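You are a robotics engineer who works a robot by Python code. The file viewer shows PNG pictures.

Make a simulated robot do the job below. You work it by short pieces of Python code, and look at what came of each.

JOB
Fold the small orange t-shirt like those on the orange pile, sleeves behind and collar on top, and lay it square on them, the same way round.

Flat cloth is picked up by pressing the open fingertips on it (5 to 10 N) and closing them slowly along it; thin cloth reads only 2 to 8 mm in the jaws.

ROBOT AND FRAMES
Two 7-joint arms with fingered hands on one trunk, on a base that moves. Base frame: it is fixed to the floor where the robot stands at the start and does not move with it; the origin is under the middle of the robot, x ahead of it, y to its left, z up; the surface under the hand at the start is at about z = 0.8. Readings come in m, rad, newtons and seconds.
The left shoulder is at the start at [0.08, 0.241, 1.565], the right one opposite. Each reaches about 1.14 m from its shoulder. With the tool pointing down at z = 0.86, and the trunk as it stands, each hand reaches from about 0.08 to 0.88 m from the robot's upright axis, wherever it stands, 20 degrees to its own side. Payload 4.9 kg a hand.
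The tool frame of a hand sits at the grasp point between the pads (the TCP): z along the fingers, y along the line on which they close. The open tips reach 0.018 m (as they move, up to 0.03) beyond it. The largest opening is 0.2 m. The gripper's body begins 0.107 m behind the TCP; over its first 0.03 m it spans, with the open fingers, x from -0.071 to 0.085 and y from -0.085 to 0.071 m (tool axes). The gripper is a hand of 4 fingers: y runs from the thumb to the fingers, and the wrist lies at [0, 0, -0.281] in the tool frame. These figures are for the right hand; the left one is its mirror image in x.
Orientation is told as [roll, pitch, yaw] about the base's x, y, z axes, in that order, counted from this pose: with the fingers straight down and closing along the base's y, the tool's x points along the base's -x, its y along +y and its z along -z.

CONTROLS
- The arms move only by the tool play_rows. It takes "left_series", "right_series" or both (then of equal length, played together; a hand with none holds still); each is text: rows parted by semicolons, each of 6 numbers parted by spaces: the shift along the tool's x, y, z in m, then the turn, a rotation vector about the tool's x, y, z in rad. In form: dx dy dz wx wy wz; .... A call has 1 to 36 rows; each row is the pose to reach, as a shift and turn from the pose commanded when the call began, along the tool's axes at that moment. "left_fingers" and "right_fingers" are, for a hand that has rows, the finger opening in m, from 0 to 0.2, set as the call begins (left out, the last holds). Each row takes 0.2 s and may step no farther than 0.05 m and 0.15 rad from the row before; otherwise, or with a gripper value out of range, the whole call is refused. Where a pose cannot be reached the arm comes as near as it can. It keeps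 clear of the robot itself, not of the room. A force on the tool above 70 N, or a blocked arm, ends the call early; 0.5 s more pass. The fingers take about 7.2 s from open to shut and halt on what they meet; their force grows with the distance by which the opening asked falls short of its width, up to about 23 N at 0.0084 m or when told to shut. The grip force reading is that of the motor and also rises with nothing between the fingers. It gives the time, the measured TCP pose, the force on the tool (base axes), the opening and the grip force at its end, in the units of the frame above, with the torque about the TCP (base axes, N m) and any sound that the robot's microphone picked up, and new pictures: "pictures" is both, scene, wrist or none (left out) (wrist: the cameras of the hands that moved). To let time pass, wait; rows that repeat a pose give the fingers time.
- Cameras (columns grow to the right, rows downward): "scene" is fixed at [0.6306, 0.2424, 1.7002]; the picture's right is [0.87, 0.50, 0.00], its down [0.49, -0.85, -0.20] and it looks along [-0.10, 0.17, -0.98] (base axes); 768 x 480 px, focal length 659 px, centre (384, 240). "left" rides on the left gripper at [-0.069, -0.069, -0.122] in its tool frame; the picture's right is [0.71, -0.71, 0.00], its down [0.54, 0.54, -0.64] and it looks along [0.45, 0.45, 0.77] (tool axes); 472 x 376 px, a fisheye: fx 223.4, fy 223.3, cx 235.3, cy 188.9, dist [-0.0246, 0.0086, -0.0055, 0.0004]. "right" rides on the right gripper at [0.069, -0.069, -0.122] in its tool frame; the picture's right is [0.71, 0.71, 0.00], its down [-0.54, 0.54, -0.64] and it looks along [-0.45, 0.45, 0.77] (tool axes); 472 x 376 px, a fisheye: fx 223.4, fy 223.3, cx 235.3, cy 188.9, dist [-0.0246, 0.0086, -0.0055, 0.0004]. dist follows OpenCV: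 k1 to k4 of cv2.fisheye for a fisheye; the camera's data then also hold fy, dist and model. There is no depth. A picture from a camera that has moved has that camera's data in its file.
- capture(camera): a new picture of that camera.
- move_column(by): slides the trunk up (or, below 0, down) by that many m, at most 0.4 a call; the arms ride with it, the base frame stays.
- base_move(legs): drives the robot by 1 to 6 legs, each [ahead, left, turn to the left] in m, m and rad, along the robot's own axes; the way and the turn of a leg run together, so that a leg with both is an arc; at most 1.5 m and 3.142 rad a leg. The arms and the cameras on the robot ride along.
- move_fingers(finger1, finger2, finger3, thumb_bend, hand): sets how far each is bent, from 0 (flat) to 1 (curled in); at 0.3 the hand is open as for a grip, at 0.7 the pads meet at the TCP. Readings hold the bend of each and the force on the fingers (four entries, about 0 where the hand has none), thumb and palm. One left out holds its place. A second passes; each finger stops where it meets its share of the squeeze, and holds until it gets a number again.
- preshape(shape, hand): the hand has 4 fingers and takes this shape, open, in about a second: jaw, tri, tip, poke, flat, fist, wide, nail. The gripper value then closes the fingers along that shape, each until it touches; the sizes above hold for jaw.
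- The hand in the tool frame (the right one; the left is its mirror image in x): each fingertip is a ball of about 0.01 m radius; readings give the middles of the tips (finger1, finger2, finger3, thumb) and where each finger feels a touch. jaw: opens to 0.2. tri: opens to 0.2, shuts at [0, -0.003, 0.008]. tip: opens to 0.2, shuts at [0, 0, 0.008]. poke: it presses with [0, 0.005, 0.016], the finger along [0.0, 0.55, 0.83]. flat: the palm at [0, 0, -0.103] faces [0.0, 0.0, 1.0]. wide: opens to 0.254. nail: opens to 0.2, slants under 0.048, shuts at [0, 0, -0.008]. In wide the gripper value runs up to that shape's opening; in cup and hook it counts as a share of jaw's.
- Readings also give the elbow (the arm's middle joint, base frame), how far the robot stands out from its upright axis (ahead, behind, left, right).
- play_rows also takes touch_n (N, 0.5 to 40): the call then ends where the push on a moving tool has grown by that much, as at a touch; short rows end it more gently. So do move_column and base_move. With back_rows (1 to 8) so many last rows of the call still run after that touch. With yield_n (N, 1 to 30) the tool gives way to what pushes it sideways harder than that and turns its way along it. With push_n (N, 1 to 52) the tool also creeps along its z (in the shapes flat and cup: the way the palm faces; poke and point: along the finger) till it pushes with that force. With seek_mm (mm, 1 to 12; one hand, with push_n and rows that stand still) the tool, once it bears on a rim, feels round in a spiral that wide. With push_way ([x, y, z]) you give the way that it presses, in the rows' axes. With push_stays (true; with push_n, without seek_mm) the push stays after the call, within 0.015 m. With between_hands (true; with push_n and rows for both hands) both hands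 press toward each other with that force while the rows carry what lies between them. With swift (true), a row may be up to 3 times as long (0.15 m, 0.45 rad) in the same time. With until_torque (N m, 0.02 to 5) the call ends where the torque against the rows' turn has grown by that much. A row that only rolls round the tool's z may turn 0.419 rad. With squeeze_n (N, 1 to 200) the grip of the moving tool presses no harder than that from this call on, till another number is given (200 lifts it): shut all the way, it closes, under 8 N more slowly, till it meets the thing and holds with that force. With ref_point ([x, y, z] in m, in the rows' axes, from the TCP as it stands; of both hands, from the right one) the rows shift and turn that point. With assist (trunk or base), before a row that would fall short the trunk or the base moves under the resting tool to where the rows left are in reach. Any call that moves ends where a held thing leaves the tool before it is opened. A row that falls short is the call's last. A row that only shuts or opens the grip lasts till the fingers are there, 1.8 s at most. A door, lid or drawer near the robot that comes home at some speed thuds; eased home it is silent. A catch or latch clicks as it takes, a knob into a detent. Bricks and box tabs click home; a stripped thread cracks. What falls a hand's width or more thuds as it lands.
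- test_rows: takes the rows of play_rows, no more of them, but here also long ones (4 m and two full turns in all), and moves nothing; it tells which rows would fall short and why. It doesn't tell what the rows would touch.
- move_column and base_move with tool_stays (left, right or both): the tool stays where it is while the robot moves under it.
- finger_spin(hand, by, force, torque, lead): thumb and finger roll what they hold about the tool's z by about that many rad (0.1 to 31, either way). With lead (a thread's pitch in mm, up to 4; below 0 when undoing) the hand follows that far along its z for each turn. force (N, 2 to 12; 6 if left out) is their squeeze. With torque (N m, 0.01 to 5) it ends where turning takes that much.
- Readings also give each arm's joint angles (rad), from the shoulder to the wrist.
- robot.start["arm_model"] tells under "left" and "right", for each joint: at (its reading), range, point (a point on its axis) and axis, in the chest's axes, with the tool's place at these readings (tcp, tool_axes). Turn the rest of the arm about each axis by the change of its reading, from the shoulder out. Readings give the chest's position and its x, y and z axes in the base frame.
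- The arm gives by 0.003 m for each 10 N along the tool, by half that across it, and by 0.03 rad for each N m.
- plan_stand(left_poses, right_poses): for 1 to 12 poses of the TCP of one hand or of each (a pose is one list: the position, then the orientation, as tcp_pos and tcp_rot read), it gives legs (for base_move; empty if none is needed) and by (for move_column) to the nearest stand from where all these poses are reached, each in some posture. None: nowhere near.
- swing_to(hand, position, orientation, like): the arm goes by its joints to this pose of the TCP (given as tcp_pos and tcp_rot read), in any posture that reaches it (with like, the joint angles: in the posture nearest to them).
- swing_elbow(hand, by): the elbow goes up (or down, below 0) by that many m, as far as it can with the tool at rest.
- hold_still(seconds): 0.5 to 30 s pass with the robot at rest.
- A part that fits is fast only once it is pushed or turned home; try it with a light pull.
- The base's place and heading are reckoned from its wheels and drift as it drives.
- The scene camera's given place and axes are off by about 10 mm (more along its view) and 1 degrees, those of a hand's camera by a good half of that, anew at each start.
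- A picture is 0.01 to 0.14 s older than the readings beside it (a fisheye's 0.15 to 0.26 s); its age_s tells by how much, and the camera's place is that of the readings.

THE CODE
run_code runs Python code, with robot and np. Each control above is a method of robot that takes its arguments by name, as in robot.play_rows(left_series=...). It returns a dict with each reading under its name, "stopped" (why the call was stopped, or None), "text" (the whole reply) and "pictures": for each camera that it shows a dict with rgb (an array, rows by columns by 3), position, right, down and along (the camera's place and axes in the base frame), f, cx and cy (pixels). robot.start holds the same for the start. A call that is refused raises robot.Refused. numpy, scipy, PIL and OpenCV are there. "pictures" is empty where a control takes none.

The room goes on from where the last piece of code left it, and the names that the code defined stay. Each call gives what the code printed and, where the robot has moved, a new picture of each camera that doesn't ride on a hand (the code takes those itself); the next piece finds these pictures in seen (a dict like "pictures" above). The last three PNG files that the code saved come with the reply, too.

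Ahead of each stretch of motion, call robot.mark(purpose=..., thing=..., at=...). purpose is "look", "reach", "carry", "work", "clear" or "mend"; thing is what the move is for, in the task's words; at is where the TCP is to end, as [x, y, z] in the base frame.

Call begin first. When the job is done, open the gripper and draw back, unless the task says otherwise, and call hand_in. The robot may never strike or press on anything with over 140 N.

Request:
begin()

```text
The code runs in /workdir/runs/start0.
clock: 0.0
left_tcp_pos: [0.5326, 0.4713, 1.1041]
left_tcp_rot: [0.0, 0.002, 0.0]
left_ft_force: [0.0, 0.0, 0.0]
left_wrist_torque: [0.0, 0.0, 0.0]
left_opening: 0.1998
left_grasp_force: 0.0
left_shape: jaw
left_bend: [0.3, 0.3, 0.3, 0.3]
left_finger forces: [0.0, 0.0, 0.1, 0.0, 0.0, 0.0]
left_fingertips: [[-0.1104, 0.0001, 0.0083], [-0.0002, 0.1097, 0.0076], [0.1101, -0.0003, 0.0081], [-0.0006, -0.1099, 0.0081]]
left_joint angles: [-0.555, 1.098, 1.665, 2.005, -1.1, -1.686, 0.126]
left_elbow: [0.439, 0.067, 1.358]
right_tcp_pos: [0.5843, -0.0556, 0.9976]
right_tcp_rot: [0.002, 0.0, 0.0]
right_ft_force: [0.0, 0.0, 0.0]
right_wrist_torque: [0.0, 0.0, 0.0]
right_opening: 0.1998
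right_grasp_force: 0.0
right_shape: jaw
right_bend: [0.3, 0.3, 0.3, 0.3]
right_finger forces: [0.0, 0.0, 0.0, 0.0, 0.0, 0.0]
right_fingertips: [[0.1091, 0.0006, 0.0081], [0.0005, 0.1085, 0.0079], [-0.109, -0.0003, 0.0084], [0.0, -0.1099, 0.0077]]
right_joint angles: [0.665, 0.785, -1.578, 1.791, 0.792, -1.717, -0.503]
right_elbow: [0.354, -0.403, 1.248]
trunk travel left (down, up): [-0.583, 0.257]
robot x, y, heading: [-0.0004, 0.0001, 0.0]
stands out: [0.7, 0.3, 0.59, 0.49]
chest position: [0.007, -0.0002, 1.5646]
chest axes: [[1.0, 0.0, -0.0045], [0.0, 1.0, 0.0001], [0.0045, -0.0001, 1.0]]
at 0 s; pictures: scene
```

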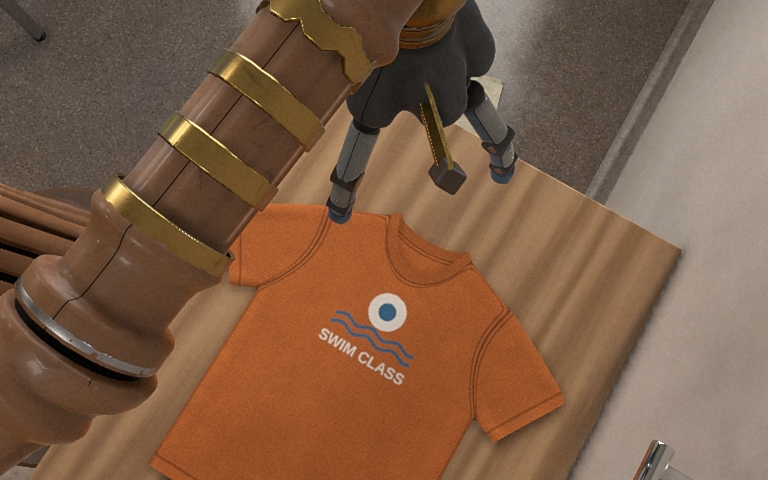

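```python
from PIL import Image
import json
print(robot.start.keys())
print({k:v for k,v in robot.start.items() if k not in('pictures','text')})
for c in ['scene','left','right']:
    r=robot.capture(camera=c)
    p=r['pictures'][c]
    print(c,{k:v for k,v in p.items() if k!='rgb'})
    im=Image.fromarray(p['rgb'])
    im.resize((im.width*2,im.height*2),Image.LANCZOS).save(f'{c}0.png')
    globals()[c+'0']=p
```

```text
dict_keys(['stopped', 'text', 'clock', 'left_tcp_pos', 'left_tcp_rot', 'left_ft_force', 'left_wrist_torque', 'left_opening', 'left_grasp_force', 'left_shape', 'left_bend', 'left_finger forces', 'left_fingertips', 'left_joint angles', 'left_elbow', 'right_tcp_pos', 'right_tcp_rot', 'right_ft_force', 'right_wrist_torque', 'right_opening', 'right_grasp_force', 'right_shape', 'right_bend', 'right_finger forces', 'right_fingertips', 'right_joint angles', 'right_elbow', 'trunk travel left (down, up)', 'robot x, y, heading', 'stands out', 'chest position', 'chest axes', 'pictures', 'arm_model'])
{'stopped': None, 'clock': 0.0, 'left_tcp_pos': [0.5326, 0.4713, 1.1041], 'left_tcp_rot': [0.0, 0.002, 0.0], 'left_ft_force': [0.0, 0.0, 0.0], 'left_wrist_torque': [0.0, 0.0, 0.0], 'left_opening': 0.1998, 'left_grasp_force': 0.0, 'left_shape': 'jaw', 'left_bend': [0.3, 0.3, 0.3, 0.3], 'left_finger forces': [0.0, 0.0, 0.1, 0.0, 0.0, 0.0], 'left_fingertips': [[-0.1104, 0.0001, 0.0083], [-0.0002, 0.1097, 0.0076], [0.1101, -0.0003, 0.0081], [-0.0006, -0.1099, 0.0081]], 'left_joint angles': [-0.555, 1.098, 1.665, 2.005, -1.1, -1.686, 0.126], 'left_elbow': [0.439, 0.067, 1.358], 'right_tcp_pos': [0.5843, -0.0556, 0.9976], 'right_tcp_rot': [0.002, 0.0, 0.0], 'right_ft_force': [0.0, 0.0, 0.0], 'right_wrist_torque': [0.0, 0.0, 0.0], 'right_opening': 0.1998, 'right_grasp_force':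 0.0, 'right_shape': 'jaw', 'right_bend': [0.3, 0.3, 0.3, 0.3], 'right_finger forces': [0.0, 0.0, 0.0, 0.0, 0.0, 0.0], 'right_fingertips': [[0.1091, 0.0006, 0.0081], [0.0005, 0.1085, 0.0079], [-0.109, -0.0003, 0.0084], [0.0, -0.1099, 0.0077]], 'right_joint angles': [0.665, 0.785, -1.578, 1.791, 0.792, -1.717, -0.503], 'right_elbow': [0.354, -0.403, 1.248], 'trunk travel left (down, up)': [-0.583, 0.257], 'robot x, y, heading': [-0.0004, 0.0001, 0.0], 'stands out': [0.7, 0.3, 0.59, 0.49], 'chest position': [0.007, -0.0002, 1.5646], 'chest axes': [[1.0, 0.0, -0.0045], [0.0, 1.0, 0.0001], [0.0045, -0.0001, 1.0]], 'arm_model': {'left': {'at': [-0.55484, 1.09868, 1.66487, 2.00591, -1.09973, -1.68651, 0.12497], 'range': [[-1.8675, 1.8675], [-1.15192, 2.16421], [-2.56563, 2.56563], [0.03491, 2.56563], [-2.86234, 2.86234], [-2.00713, 2.00713], [-3.00197, 3.00197]], 'point': [[0.0725, 0.2411, 0.1108], [0.073, 0.2411, 0.0005], [0.1748, 0.1781, -0.0601], [0.4326, 0.0672, -0.2047], [0.4859, 0.1949, -0.2077], [0.5205, 0.4716, -0.1751], [0.521, 0.4716, -0.2451]], 'axis': [[-0.0045, 0.0001, 1.0], [-0.5269, -0.8499, -0.0023], [-0.759, 0.4693, 0.4513], [0.4303, -0.1587, 0.8886], [-0.1231, -0.9855, -0.1163], [0.9921, -0.1249, 0.0079], [-0.008, 0.0001, 1.0]], 'slides': [False, False, False, False, False, False, False], 'tcp': [0.5227, 0.4716, -0.4558], 'tool_axes': [[-1.0, 0.0003, -0.008], [0.0003, 1.0, -0.0001], [0.008, -0.0001, -1.0]]}, 'right': {'at': [0.66427, 0.7847, -1.57848, 1.79088, 0.79273, -1.71775, -0.503], 'range': [[-1.8675, 1.8675], [-1.15192, 2.16421], [-2.56563, 2.56563], [0.03491, 2.56563], [-2.86234, 2.86234], [-2.00713, 2.00713], [-3.00197, 3.00197]], 'point': [[0.0725, -0.2408, 0.1108], [0.073, -0.2408, 0.0005], [0.148, -0.2992, -0.0941], [0.3485, -0.4029, -0.3149], [0.4395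, -0.2989, -0.3234], [0.5729, -0.0556, -0.281], [0.5735, -0.0555, -0.351]], 'axis': [[0.0045, -0.0001, -1.0], [-0.6165, -0.7873, -0.0027], [0.5595, -0.4358, -0.705], [0.5587, -0.4301, 0.7092], [0.4753, 0.8667, 0.1512], [0.8762, -0.4818, 0.0073], [0.0087, 0.0007, -1.0]], 'slides': [False, False, False, False, False, False, False], 'tcp': [0.5753, -0.0554, -0.5617], 'tool_axes': [[-1.0, -0.0003, -0.0087], [-0.0003, 1.0, 0.0007], [0.0087, 0.0007, -1.0]]}}}
scene {'position': array([0.6306, 0.2424, 1.7002]), 'right': array([0.8665, 0.4991, 0.    ]), 'down': array([ 0.4891, -0.8492, -0.1991]), 'along': array([-0.0994,  0.1725, -0.98  ]), 'f': 659.4, 'cx': 384.0, 'cy': 240.0, 'age_s': 0.108}
left {'position': array([0.6021, 0.4026, 1.2262]), 'right': array([-7.072e-01, -7.070e-01, -2.000e-04]), 'down': array([-0.5416,  0.5415,  0.6431]), 'along': array([-0.4545,  0.4549, -0.7658]), 'f': 223.4, 'cx': 235.3, 'cy': 188.9, 'fy': 223.3, 'dist': array([-0.0246,  0.0086, -0.0055,  0.0004]), 'model': 'fisheye', 'age_s': 0.175}
right {'position': array([ 0.515 , -0.125 ,  1.1196]), 'right': array([-7.073e-01,  7.069e-01,  4.000e-04]), 'down': array([0.5408, 0.5409, 0.6442]), 'along': array([ 0.4552,  0.4558, -0.7648]), 'f': 223.4, 'cx': 235.3, 'cy': 188.9, 'fy': 223.3, 'dist': array([-0.0246,  0.0086, -0.0055,  0.0004]), 'model': 'fisheye', 'age_s': 0.207}
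at 0 s; pictures: scene0.png, left0.png, right0.png
```

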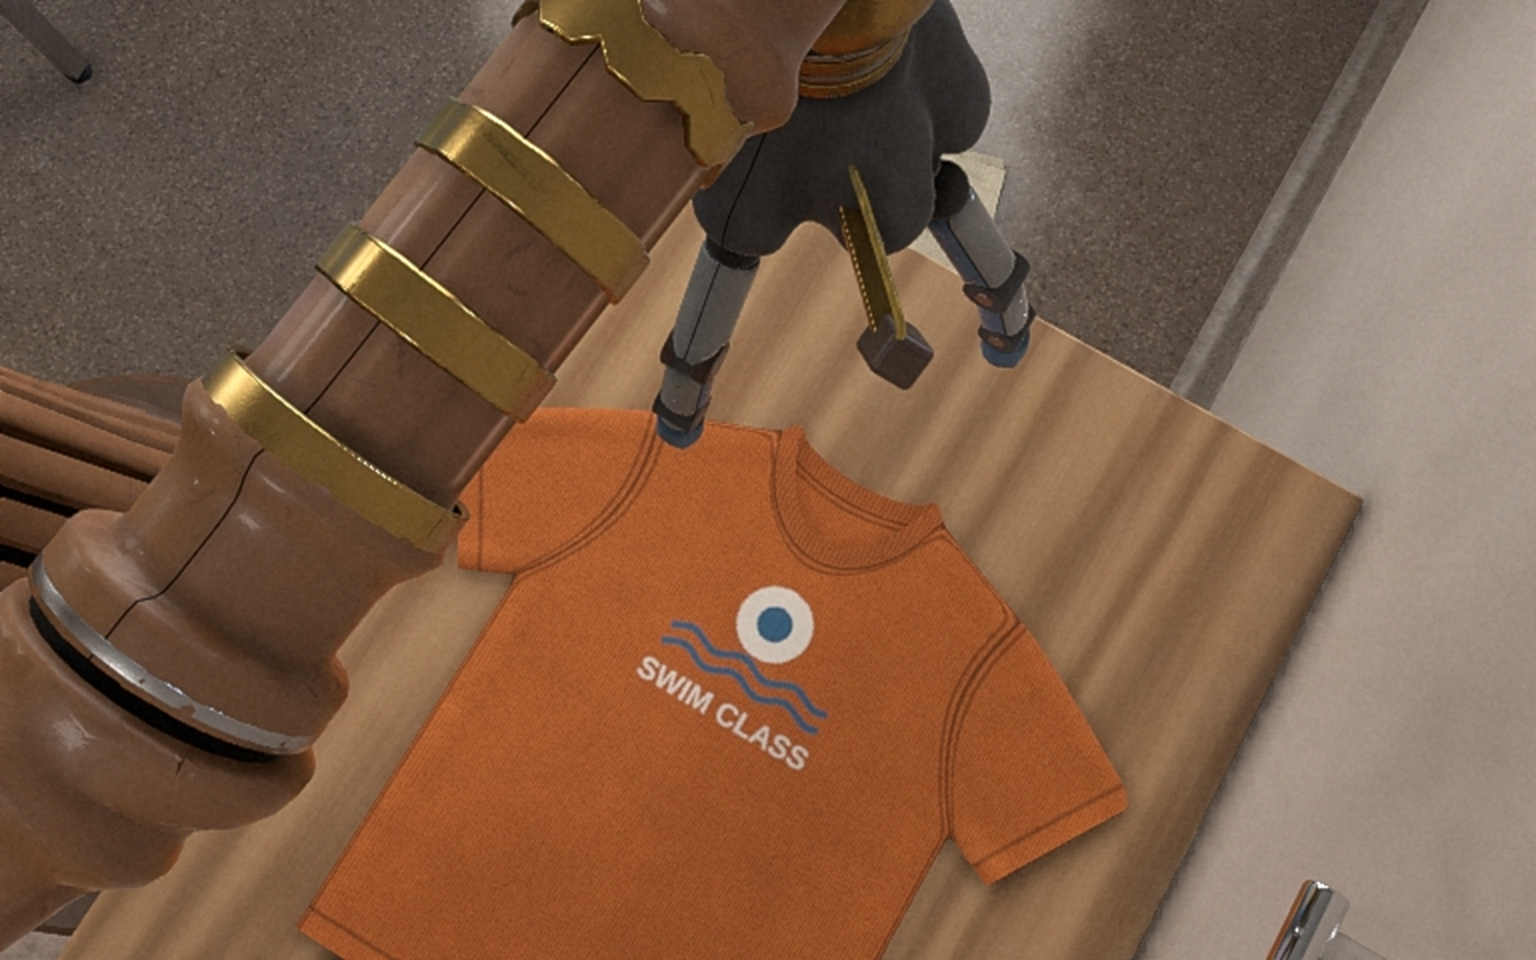

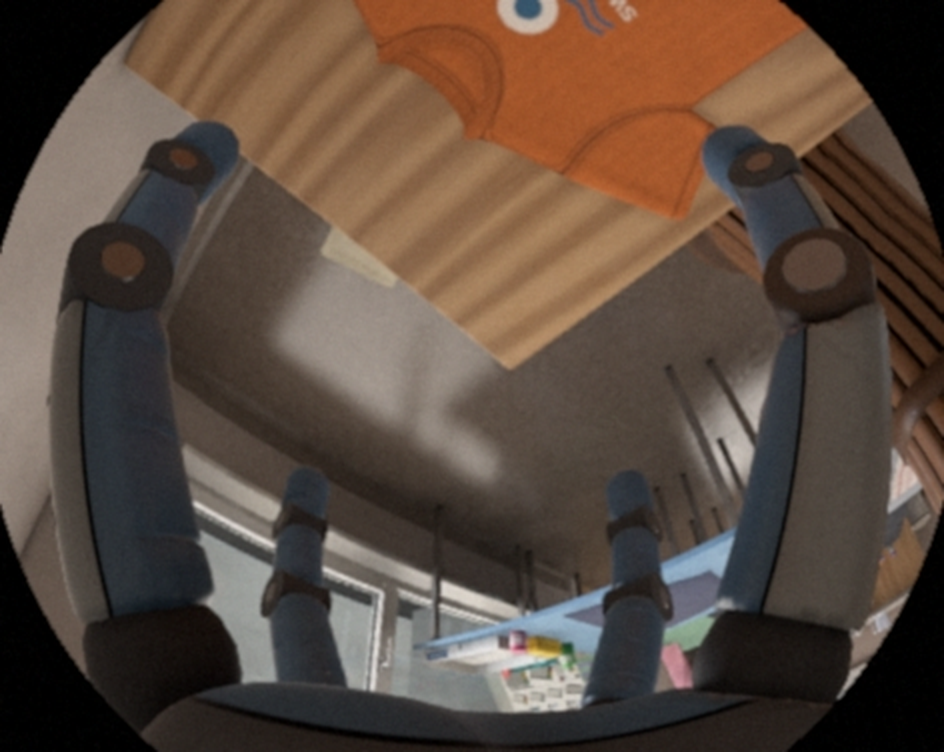

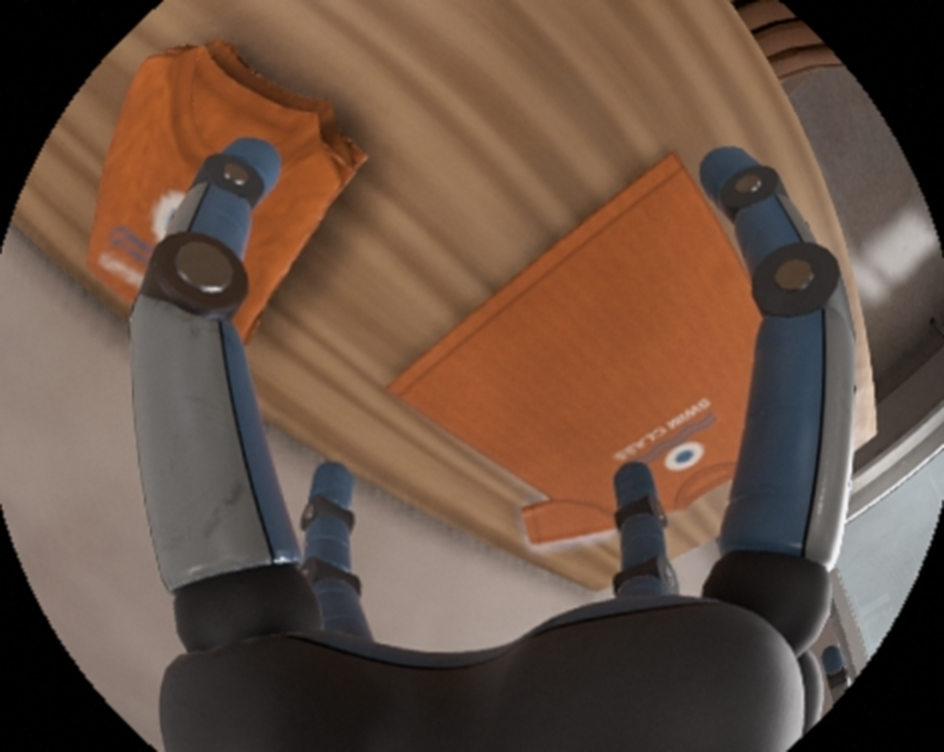

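```python
import cv2
from PIL import ImageDraw
def proj(p,P):
    P=np.asarray(P,float); d=P-np.asarray(p['position'])
    x=d@np.asarray(p['right']); y=d@np.asarray(p['down']); z=d@np.asarray(p['along'])
    if p.get('model')=='fisheye':
        r=np.hypot(x,y); th=np.arctan2(r,z); k=p['dist']
        td=th*(1+k[0]*th**2+k[1]*th**4+k[2]*th**6+k[3]*th**8)
        s=td/np.maximum(r,1e-9)
        u=p['f']*x*s+p['cx']; v=p['fy']*y*s+p['cy']
        u=np.where(th>1.45,-1e4,u)
        return np.stack([u,v],-1)
    return np.stack([p['f']*x/z+p['cx'],p['f']*y/z+p['cy']],-1)
def ray(p,u,v):
    if p.get('model')=='fisheye':
        a=(u-p['cx'])/p['f']; b=(v-p['cy'])/p['fy']; td=np.hypot(a,b); th=td; k=p['dist']
        for _ in range(30):
            th=td/(1+k[0]*th**2+k[1]*th**4+k[2]*th**6+k[3]*th**8)
        d=np.array([a/td*np.sin(th),b/td*np.sin(th),np.cos(th)])
    else:
        d=np.array([(u-p['cx'])/p['f'],(v-p['cy'])/p['f'],1.])
    w=d[0]*np.asarray(p['right'])+d[1]*np.asarray(p['down'])+d[2]*np.asarray(p['along'])
    return w/np.linalg.norm(w)
def onz(p,u,v,z=0.8):
    w=ray(p,u,v); o=np.asarray(p['position']); return o+w*(z-o[2])/w[2]
def top(p,z=0.8,xr=(0.25,1.0),yr=(-0.5,0.7),s=1000,name=None,grid=0.05):
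    # picture up = +x, picture left = +y
    H=int((xr[1]-xr[0])*s); W=int((yr[1]-yr[0])*s)
    X=xr[1]-(np.arange(H)+.5)/s; Y=yr[1]-(np.arange(W)+.5)/s
    P=np.stack(np.broadcast_arrays(X[:,None],Y[None,:],z),-1)
    uv=proj(p,P).astype(np.float32)
    img=cv2.remap(np.ascontiguousarray(p['rgb']),uv[...,0],uv[...,1],cv2.INTER_CUBIC)
    im=Image.fromarray(img)
    if grid:
        d=ImageDraw.Draw(im,'RGBA')
        for x in np.arange(np.ceil(xr[0]/grid)*grid,xr[1],grid):
            r=(xr[1]-x)*s; d.line([(0,r),(W,r)],fill=(255,255,255,60)); d.text((2,r),f'{x:.2f}',fill=(0,255,255,255))
        for y in np.arange(np.ceil(yr[0]/grid)*grid,yr[1],grid):
            c=(yr[1]-y)*s; d.line([(c,0),(c,H)],fill=(255,255,255,60)); d.text((c+2,2),f'{y:.2f}',fill=(0,255,255,255))
    if name: im.save(name)
    return im
top(scene0,name='ts.png'); top(left0,name='tl.png'); top(right0,name='tr.png')
```

```text
at 0 s; pictures: ts.png, tl.png, tr.png
```

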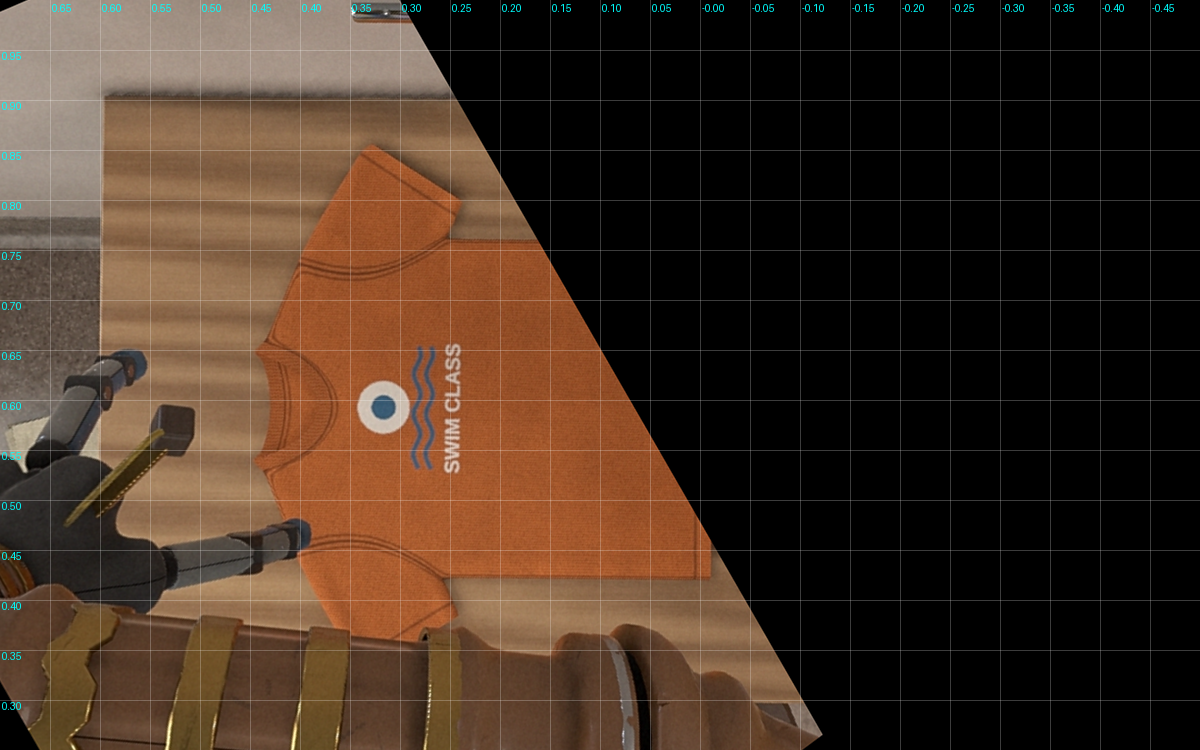

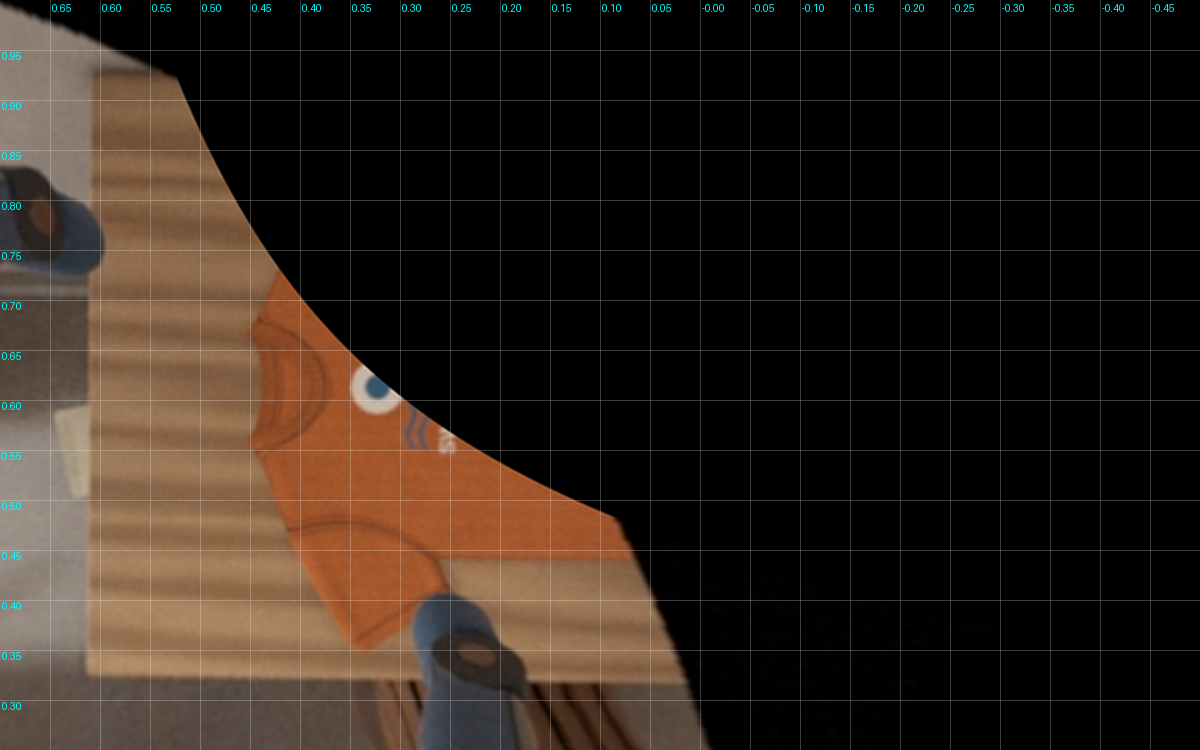

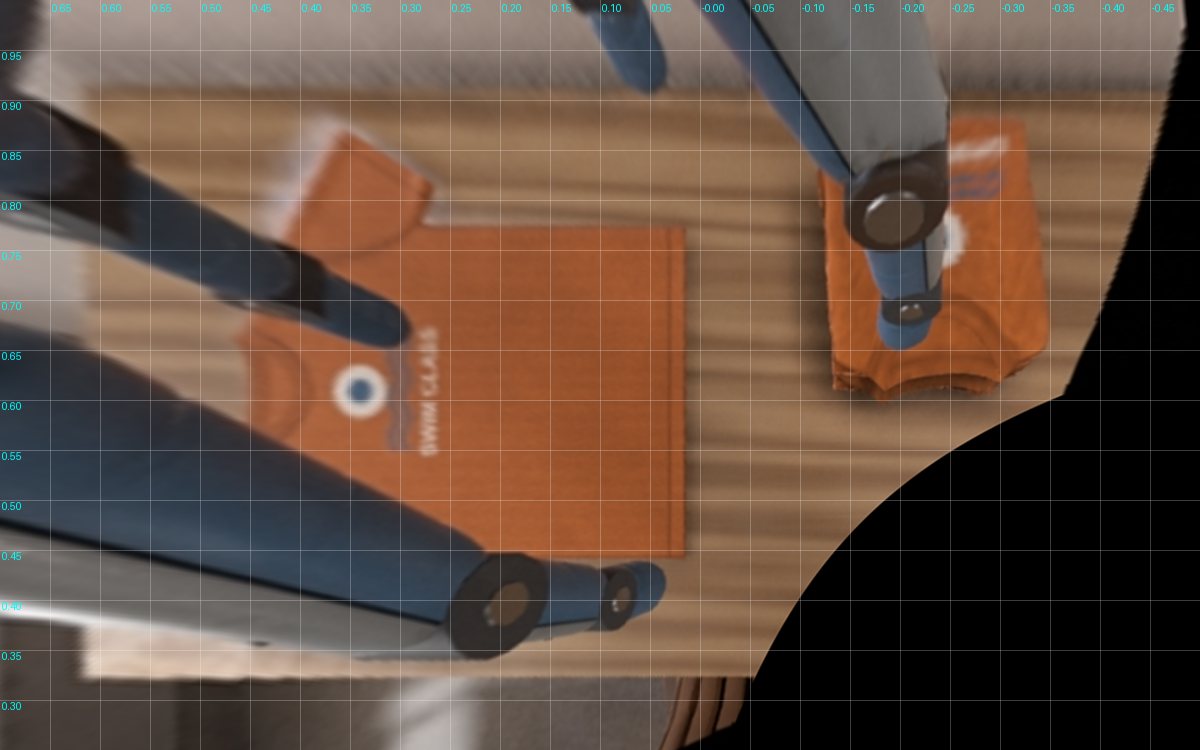

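```python
import time
from scipy.spatial.transform import Rotation as Rot
R0=np.diag([-1.,1.,-1.])
def Rof(rpy): return Rot.from_euler('xyz',rpy).as_matrix()@R0
def rpyof(R): return Rot.from_matrix(R@R0.T).as_euler('xyz')
def crop(p,box,k,name):
    im=Image.fromarray(p['rgb']).crop(box); im=im.resize((im.width*k,im.height*k),Image.BICUBIC); im.save(name); return im
def avg(cam,n=6):
    ps=[robot.capture(camera=cam)['pictures'][cam] for _ in range(n)]
    p=dict(ps[-1]); p['rgb']=np.mean([q['rgb'].astype(float) for q in ps],0).round().astype(np.uint8); return p
right0=avg('right'); left0=avg('left'); scene0=avg('scene')
crop(right0,(20,0,220,190),5,'c1.png')
st=robot.start
def row(p0,Ra,p1,Rb):
    return np.r_[Ra.T@(np.asarray(p1)-np.asarray(p0)),Rot.from_matrix(Ra.T@Rb).as_rotvec()]
def txt(rows): return '; '.join(' '.join(f'{v:.5f}' for v in r) for r in rows)
for yl,yr in [(90,-90),(90,90),(-90,90),(-90,-90)]:
    L=[row(st['left_tcp_pos'],Rof(st['left_tcp_rot']),p,Rof([0,0,np.radians(yl)])) for p in ([0.70,0.40,0.9],[0.70,0.40,0.82],[0.53,0.40,1.0],[0.51,0.40,0.82],[0.68,0.4,1.0])]
    Rr=[row(st['right_tcp_pos'],Rof(st['right_tcp_rot']),p,Rof([0,0,np.radians(yr)])) for p in ([0.70,0.04,0.9],[0.70,0.04,0.82],[0.53,0.04,1.0],[0.51,0.04,0.82],[0.68,0.04,1.0])]
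    r=robot.test_rows(left_series=txt(L),right_series=txt(Rr))
    print(yl,yr,r['text'])
```

```text
90 -90 every row is in reach
left fingertips at the last pose, as now bent (base frame): [[0.679, 0.51, 0.993], [0.569, 0.4, 0.993], [0.679, 0.29, 0.993], [0.789, 0.4, 0.993]]
right fingertips at the last pose, as now bent (base frame): [[0.679, 0.149, 0.993], [0.788, 0.04, 0.993], [0.679, -0.069, 0.993], [0.569, 0.04, 0.993]]
90 90 every row is in reach
left fingertips at the last pose, as now bent (base frame): [[0.679, 0.51, 0.993], [0.569, 0.4, 0.993], [0.679, 0.29, 0.993], [0.789, 0.4, 0.993]]
right fingertips at the last pose, as now bent (base frame): [[0.679, -0.069, 0.993], [0.57, 0.04, 0.993], [0.679, 0.149, 0.993], [0.789, 0.04, 0.993]]
-90 90 every row is in reach
left fingertips at the last pose, as now bent (base frame): [[0.679, 0.29, 0.993], [0.789, 0.4, 0.993], [0.679, 0.51, 0.993], [0.569, 0.4, 0.993]]
right fingertips at the last pose, as now bent (base frame): [[0.679, -0.069, 0.993], [0.57, 0.04, 0.993], [0.679, 0.149, 0.993], [0.789, 0.04, 0.993]]
-90 -90 every row is in reach
left fingertips at the last pose, as now bent (base frame): [[0.679, 0.29, 0.993], [0.789, 0.4, 0.993], [0.679, 0.51, 0.993], [0.569, 0.4, 0.993]]
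right fingertips at the last pose, as now bent (base frame): [[0.679, 0.149, 0.993], [0.788, 0.04, 0.993], [0.679, -0.069, 0.993], [0.569, 0.04, 0.993]]
at 0 s; pictures: scene, c1.png
```

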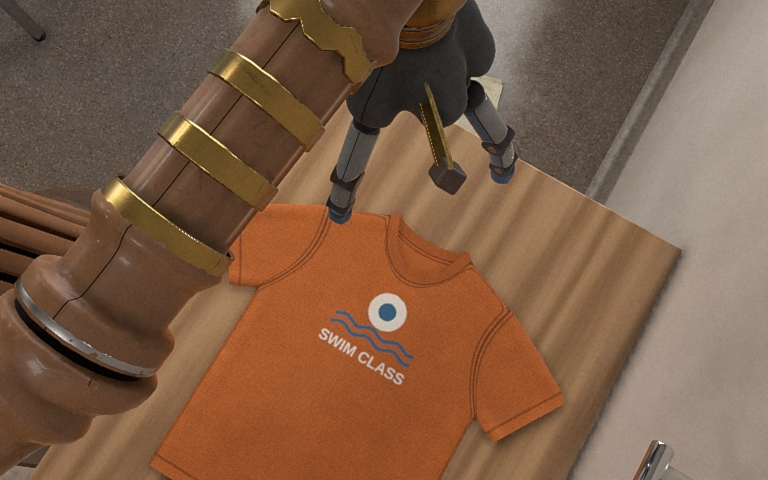

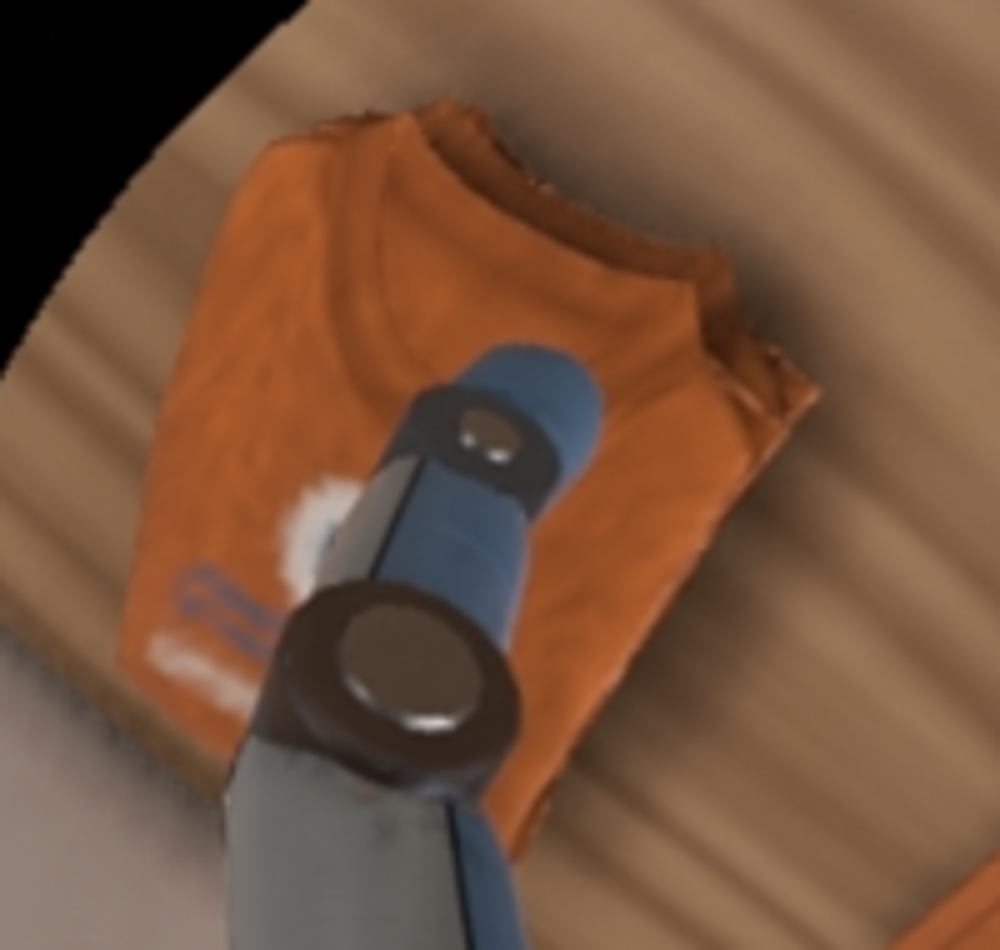

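```python
robot.mark(purpose='reach',thing='small orange t-shirt',at=[0.70,0.04,0.82])
t0=time.time()
r=robot.preshape(shape='tip',hand='right'); print(r['text'])
robot.mark(purpose='reach',thing='small orange t-shirt',at=[0.70,0.39,0.82])
r=robot.preshape(shape='tip',hand='left'); print(r['text'])
print(time.time()-t0)
last=r
right1=avg('right',3); left1=avg('left',3)
crop(right1,(0,0,472,376),2,'c1.png'); crop(left1,(0,0,472,376),2,'c2.png')
```

```text
clock: 0.9
left_tcp_pos: [0.5325, 0.4716, 1.1044]
left_tcp_rot: [0.0, 0.002, 0.0]
left_ft_force: [0.0, 0.2, -0.2]
left_wrist_torque: [-0.01, -0.02, 0.01]
left_opening: 0.1998
left_grasp_force: 0.1
left_shape: jaw
left_bend: [0.3, 0.3, 0.3, 0.3]
left_finger forces: [0.1, 0.1, 0.1, 0.2, 0.0, 0.1]
left_fingertips: [[-0.1104, 0.0001, 0.0083], [-0.0002, 0.1097, 0.0076], [0.1101, -0.0003, 0.0081], [-0.0006, -0.1099, 0.0081]]
left_joint angles: [-0.555, 1.1, 1.663, 2.005, -1.101, -1.688, 0.124]
left_elbow: [0.439, 0.067, 1.358]
right_tcp_pos: [0.5841, -0.0553, 0.9978]
right_tcp_rot: [0.002, 0.002, 0.0]
right_ft_force: [0.9, 0.1, 0.4]
right_wrist_torque: [-0.03, 0.17, 0.02]
right_opening: 0.1998
right_grasp_force: 0.0
right_shape: tip
right_bend: [0.0, 0.3, 0.0, 0.3]
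right_finger forces: [0.0, 0.0, 0.0, 0.0, 0.0, 0.0]
right_fingertips: [[0.1409, -0.0002, -0.0078], [0.0005, 0.1085, 0.0079], [-0.1406, 0.0003, -0.0087], [0.0, -0.1099, 0.0077]]
right_joint angles: [0.663, 0.785, -1.578, 1.791, 0.794, -1.719, -0.503]
right_elbow: [0.354, -0.403, 1.248]
trunk travel left (down, up): [-0.583, 0.257]
robot x, y, heading: [-0.0004, 0.0001, 0.0]
stands out: [0.74, 0.3, 0.59, 0.49]
chest position: [0.007, -0.0002, 1.5646]
chest axes: [[1.0, 0.0, -0.0045], [0.0, 1.0, 0.0001], [0.0045, -0.0001, 1.0]]
clock: 1.8
left_tcp_pos: [0.5325, 0.4716, 1.1044]
left_tcp_rot: [0.0, 0.002, 0.0]
left_ft_force: [0.0, 0.1, -0.2]
left_wrist_torque: [0.0, -0.01, 0.0]
left_opening: 0.1998
left_grasp_force: 0.0
left_shape: tip
left_bend: [0.0, 0.3, 0.0, 0.3]
left_finger forces: [0.1, 0.0, 0.1, 0.1, 0.1, 0.0]
left_fingertips: [[-0.1398, 0.0004, -0.0082], [-0.0002, 0.1097, 0.0076], [0.1419, 0.0008, -0.01], [-0.0006, -0.1099, 0.0081]]
left_joint angles: [-0.555, 1.1, 1.663, 2.005, -1.101, -1.688, 0.124]
left_elbow: [0.439, 0.067, 1.358]
right_tcp_pos: [0.5841, -0.0553, 0.9978]
right_tcp_rot: [0.002, 0.002, 0.0]
right_ft_force: [0.9, 0.1, 0.4]
right_wrist_torque: [-0.03, 0.18, 0.04]
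right_opening: 0.1994
right_grasp_force: 0.0
right_shape: tip
right_bend: [0.0, 0.3, 0.0, 0.3]
right_finger forces: [0.0, 0.0, 0.0, 0.1, 0.1, 0.0]
right_fingertips: [[0.1437, -0.0004, -0.0108], [0.0005, 0.1085, 0.0079], [-0.1439, 0.0005, -0.0108], [0.0, -0.1099, 0.0077]]
right_joint angles: [0.663, 0.785, -1.578, 1.791, 0.794, -1.719, -0.503]
right_elbow: [0.354, -0.403, 1.248]
trunk travel left (down, up): [-0.583, 0.257]
robot x, y, heading: [-0.0004, 0.0001, 0.0]
stands out: [0.74, 0.3, 0.59, 0.49]
chest position: [0.007, -0.0002, 1.5646]
chest axes: [[1.0, 0.0, -0.0045], [0.0, 1.0, 0.0001], [0.0045, -0.0001, 1.0]]
0.8143641948699951
at 2 s; pictures: scene, c1.png, c2.png
```

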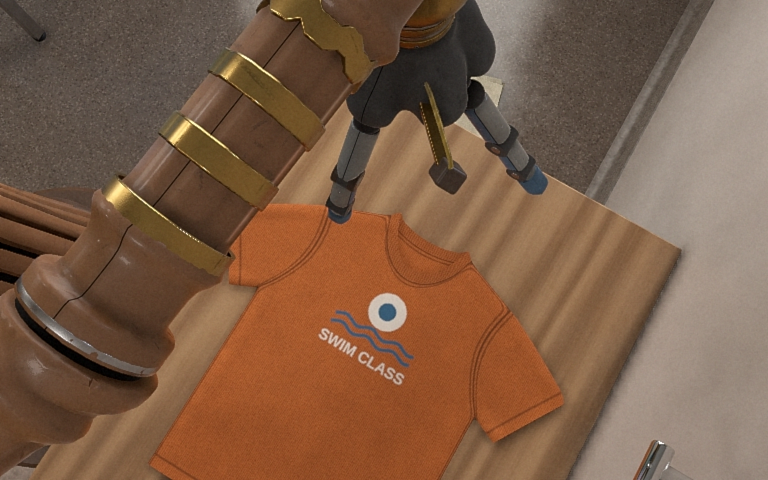

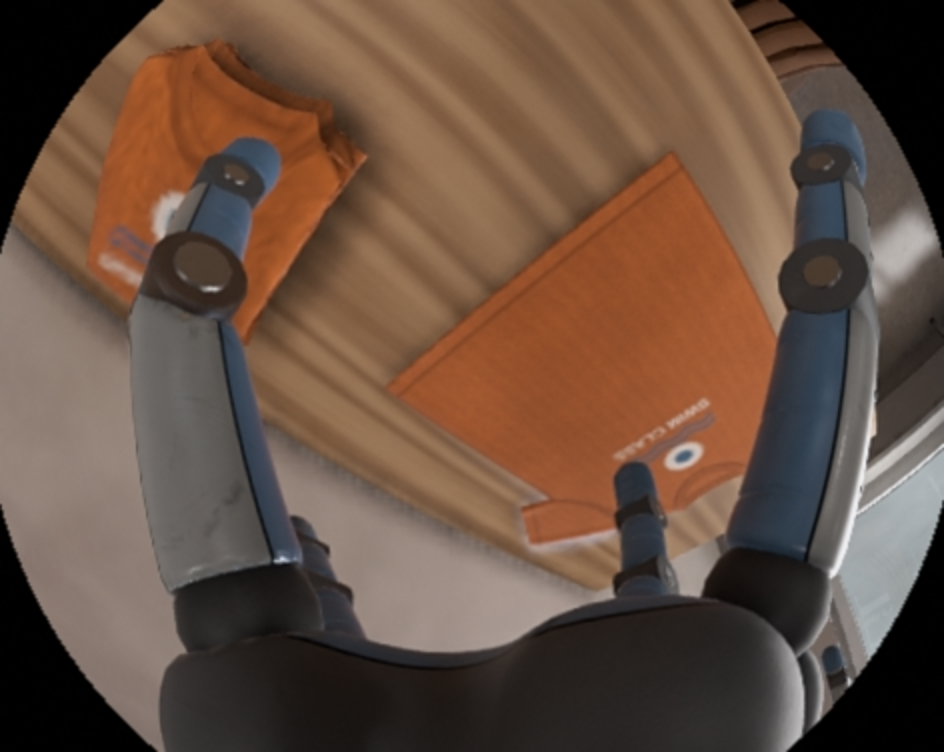

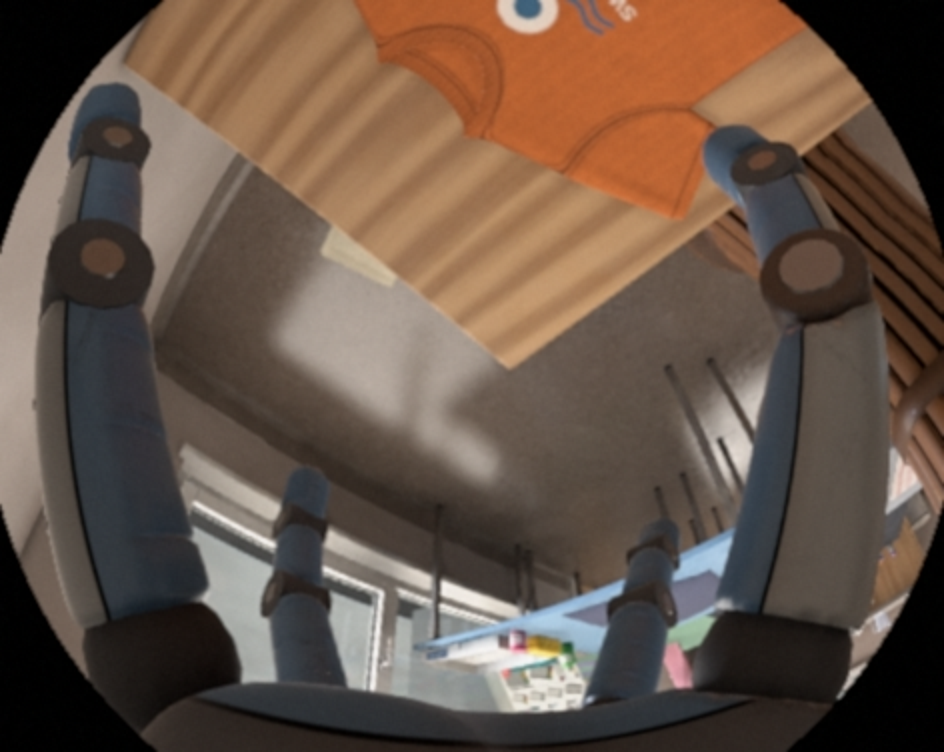

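```python
CAM={'right':dict(o=np.array([0.069,-0.069,-0.122])),'left':dict(o=np.array([-0.069,-0.069,-0.122]))}
for h,p in (('right',right1),('left',left1)):
    R=Rof(last[h+'_tcp_rot']); t=np.array(last[h+'_tcp_pos'])
    CAM[h]['o']=R.T@(p['position']-t)
    for k in('right','down','along'): CAM[h][k]=R.T@p[k]
    print(CAM[h])
def vcam(h,t,R):
    p=dict(right1); p['position']=np.asarray(t)+R@CAM[h]['o']
    for k in('right','down','along'): p[k]=R@CAM[h][k]
    return p
def Y(deg): return Rof([0,0,np.radians(deg)])
pile=np.array([[0.60,-0.12,0.83],[0.60,-0.32,0.83],[0.83,-0.31,0.83],[0.83,-0.12,0.83]])
for t,y in [([0.584,-0.055,0.998],0),([0.63,-0.045,0.99],-25),([0.65,-0.04,0.99],-10),([0.66,0.0,0.99],-45),([0.70,0.045,0.95],-90),([0.70,0.045,0.85],-90)]:
    print(t,y,proj(vcam('right',t,Y(y)),pile).round().tolist())
for o in(0.11,0.035,0.01):
    R=Y(0);t=np.zeros(3)
    print(o,proj(vcam('right',t,R),np.array([R@np.array(v) for v in([0,-o,0.012],[0,o,0.012])])).round().tolist())
print(onz(right1,0,0))
for z in (0.82,0.83,0.84,0.85): top(right1,z=z,xr=(0.5,0.95),yr=(-0.42,-0.05),s=1000,name=f'p{z}.png')
W=Image.new('RGB',(370*4,450))
for i,z in enumerate((0.82,0.83,0.84,0.85)): W.paste(Image.open(f'p{z}.png'),(370*i,0))
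W.save('w.png')
```

```text
{'o': array([ 0.06944406, -0.06915594, -0.12209991]), 'right': array([0.70730099, 0.70689816, 0.0016284 ]), 'down': array([-0.54021152,  0.54198848, -0.64369902]), 'along': array([-0.45602969,  0.45427031,  0.76529954])}
{'o': array([-0.06935586, -0.0687    , -0.12213896]), 'right': array([ 0.70719939, -0.707     ,  0.0010144 ]), 'down': array([ 0.54218632,  0.5414    , -0.64261691]), 'along': array([0.45376849, 0.4551    , 0.76620907])}
[0.584, -0.055, 0.998] 0 [[192.0, 83.0], [89.0, 7.0], [43.0, 125.0], [116.0, 181.0]]
[0.63, -0.045, 0.99] -25 [[187.0, 70.0], [64.0, 50.0], [71.0, 172.0], [158.0, 199.0]]
[0.65, -0.04, 0.99] -10 [[205.0, 44.0], [84.0, -8.0], [49.0, 124.0], [134.0, 171.0]]
[0.66, 0.0, 0.99] -45 [[143.0, 71.0], [43.0, 97.0], [87.0, 200.0], [169.0, 202.0]]
[0.7, 0.045, 0.95] -90 [[105.0, 157.0], [76.0, 219.0], [166.0, 268.0], [221.0, 234.0]]
[0.7, 0.045, 0.85] -90 [[70.0, 205.0], [55.0, 258.0], [158.0, 308.0], [218.0, 286.0]]
0.11 [[115.0, 79.0], [311.0, 236.0]]
0.035 [[199.0, 145.0], [266.0, 198.0]]
0.01 [[226.0, 166.0], [245.0, 181.0]]
[ 0.68771859 -0.63790733  0.8       ]
at 2 s; pictures: p0.84.png, p0.85.png, w.png
```

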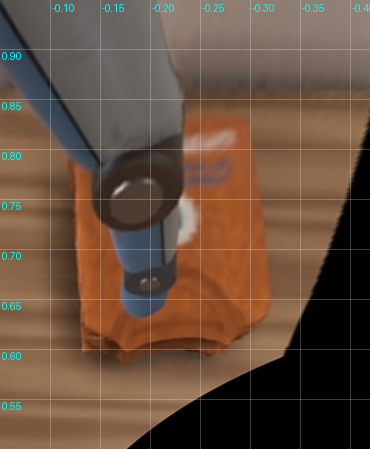

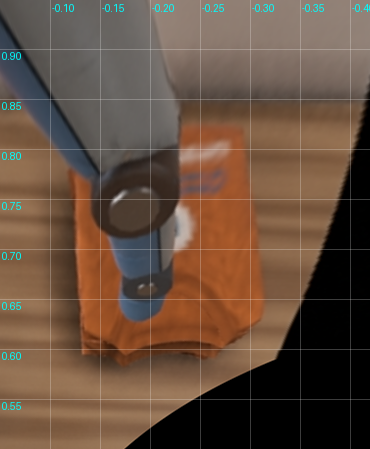

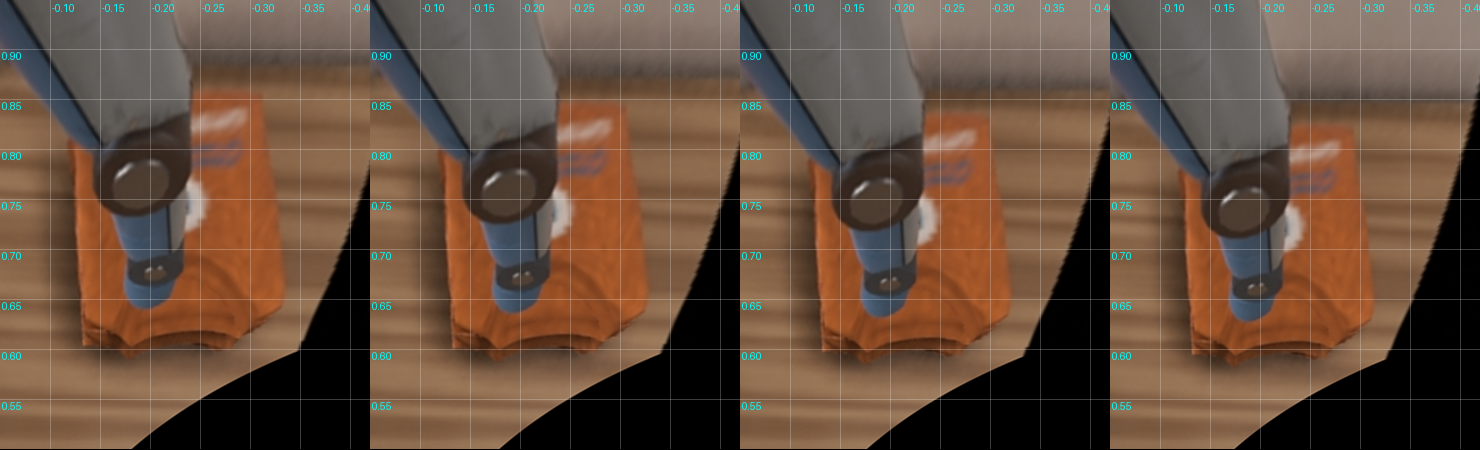

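```python
from scipy.spatial.transform import Slerp
cmd={h:(np.array(last[h+'_tcp_pos']),Rof(last[h+'_tcp_rot'])) for h in('left','right')}
cmd['left']=(np.array([0.5326,0.4713,1.1041]),Y(0)); cmd['right']=(np.array([0.5843,-0.0556,0.9976]),Y(0))
def ease(n,a=True,b=True):
    s=np.arange(1,n+1)/n
    if a and b: return 0.5-0.5*np.cos(np.pi*s)
    if a: return 1-np.cos(np.pi/2*s)
    if b: return np.sin(np.pi/2*s)
    return s
def line(P0,P1,ss):
    sl=Slerp([0,1],Rot.from_matrix([P0[1],P1[1]]))
    return [(np.asarray(P0[0])*(1-s)+np.asarray(P1[0])*s,sl(min(max(s,0),1)).as_matrix()) for s in ss]
def brief(r):
    print('t',r['clock'],'stopped:',r['stopped'])
    for h in('left','right'):
        print(' ',h,r[h+'_tcp_pos'],np.degrees(r[h+'_tcp_rot']).round(1),'F',r[h+'_ft_force'],'open',r[h+'_opening'],'grip',r[h+'_grasp_force'],'ff',r[h+'_finger forces'])
    known=('clock','left_','right_','trunk travel','robot x','stands out','chest ')
    for l in r['text'].split('\n'):
        if not l.startswith(known): print('  >',l)
def series(paths):
    return {h+'_series':txt([row(cmd[h][0],cmd[h][1],p,R) for p,R in P]) for h,P in paths.items()}
def play(paths,**kw):
    global last
    t0=time.time()
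    r=robot.play_rows(**series(paths),**kw); last=r
    for h,P in paths.items(): cmd[h]=(np.array(P[-1][0]),P[-1][1])
    brief(r); print('  wall %.1f'%(time.time()-t0)); return r
def test(paths):
    r=robot.test_rows(**series(paths)); print(r['text']); return r
robot.mark(purpose='reach',thing='small orange t-shirt',at=[0.70,0.045,0.82])
n=18
r=play({'left':line(cmd['left'],([0.62,0.43,1.02],Y(50)),ease(n)),'right':line(cmd['right'],([0.63,-0.04,0.99],Y(-18)),ease(n))},left_fingers=0.05,right_fingers=0.05)
right2=avg('right',3); left2=avg('left',3); scene2=avg('scene',3)
print(r['text'])
crop(right2,(0,0,472,376),2,'c1.png'); crop(left2,(0,0,472,376),2,'c2.png')
```

```text
t 6.7 stopped: None
  left [0.6202, 0.4303, 1.0195] [ 0.1  0.3 49.9] F [1.0, -1.0, 0.9] open 0.05 grip 0.0 ff [0.1, 0.0, 0.1, 0.0, 0.0, 0.1]
  right [0.6286, -0.04, 0.9906] [  0.1   0.1 -17.8] F [0.5, -0.7, 0.1] open 0.0496 grip 0.1 ff [0.0, 0.0, 0.0, 0.0, 0.0, 0.0]
  > left joints allow a turn about the tool's z of: [4.887, -1.92]
  > right joints allow a turn about the tool's z of: [3.84, -2.967]
  wall 2.7
clock: 6.7
left_tcp_pos: [0.6202, 0.4303, 1.0195]
left_tcp_rot: [0.002, 0.005, 0.871]
left_ft_force: [1.0, -1.0, 0.9]
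left_wrist_torque: [0.25, 0.26, -0.03]
left_opening: 0.05
left_grasp_force: 0.0
left_shape: tip
left_bend: [0.0, 0.6, 0.0, 0.6]
left_finger forces: [0.1, 0.0, 0.1, 0.0, 0.0, 0.1]
left_fingertips: [[-0.1437, 0.0004, -0.0107], [-0.0002, 0.0343, 0.0083], [0.1453, 0.0003, -0.0131], [0.0, -0.0352, 0.0081]]
left_joint angles: [-0.553, 1.182, 1.808, 1.717, -1.143, -1.412, 1.196]
left_elbow: [0.45, 0.06, 1.386]
right_tcp_pos: [0.6286, -0.04, 0.9906]
right_tcp_rot: [0.002, 0.002, -0.311]
right_ft_force: [0.5, -0.7, 0.1]
right_wrist_torque: [0.14, 0.14, 0.05]
right_opening: 0.0496
right_grasp_force: 0.1
right_shape: tip
right_bend: [0.0, 0.6, 0.0, 0.6]
right_finger forces: [0.0, 0.0, 0.0, 0.0, 0.0, 0.0]
right_fingertips: [[0.1456, 0.0001, -0.0145], [-0.0002, 0.0349, 0.0079], [-0.1458, 0.0005, -0.0136], [0.0001, -0.0338, 0.0085]]
right_joint angles: [0.543, 0.763, -1.438, 1.641, 0.763, -1.709, -0.279]
right_elbow: [0.369, -0.367, 1.2459]
left joints allow a turn about the tool's z of: [4.887, -1.92]
right joints allow a turn about the tool's z of: [3.84, -2.967]
trunk travel left (down, up): [-0.583, 0.257]
robot x, y, heading: [-0.0004, 0.0001, 0.0]
stands out: [0.78, 0.3, 0.56, 0.46]
chest position: [0.0077, -0.0001, 1.5651]
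chest axes: [[1.0, 0.0, -0.0049], [0.0, 1.0, 0.0001], [0.0049, -0.0001, 1.0]]
at 7 s; pictures: scene, c1.png, c2.png
```

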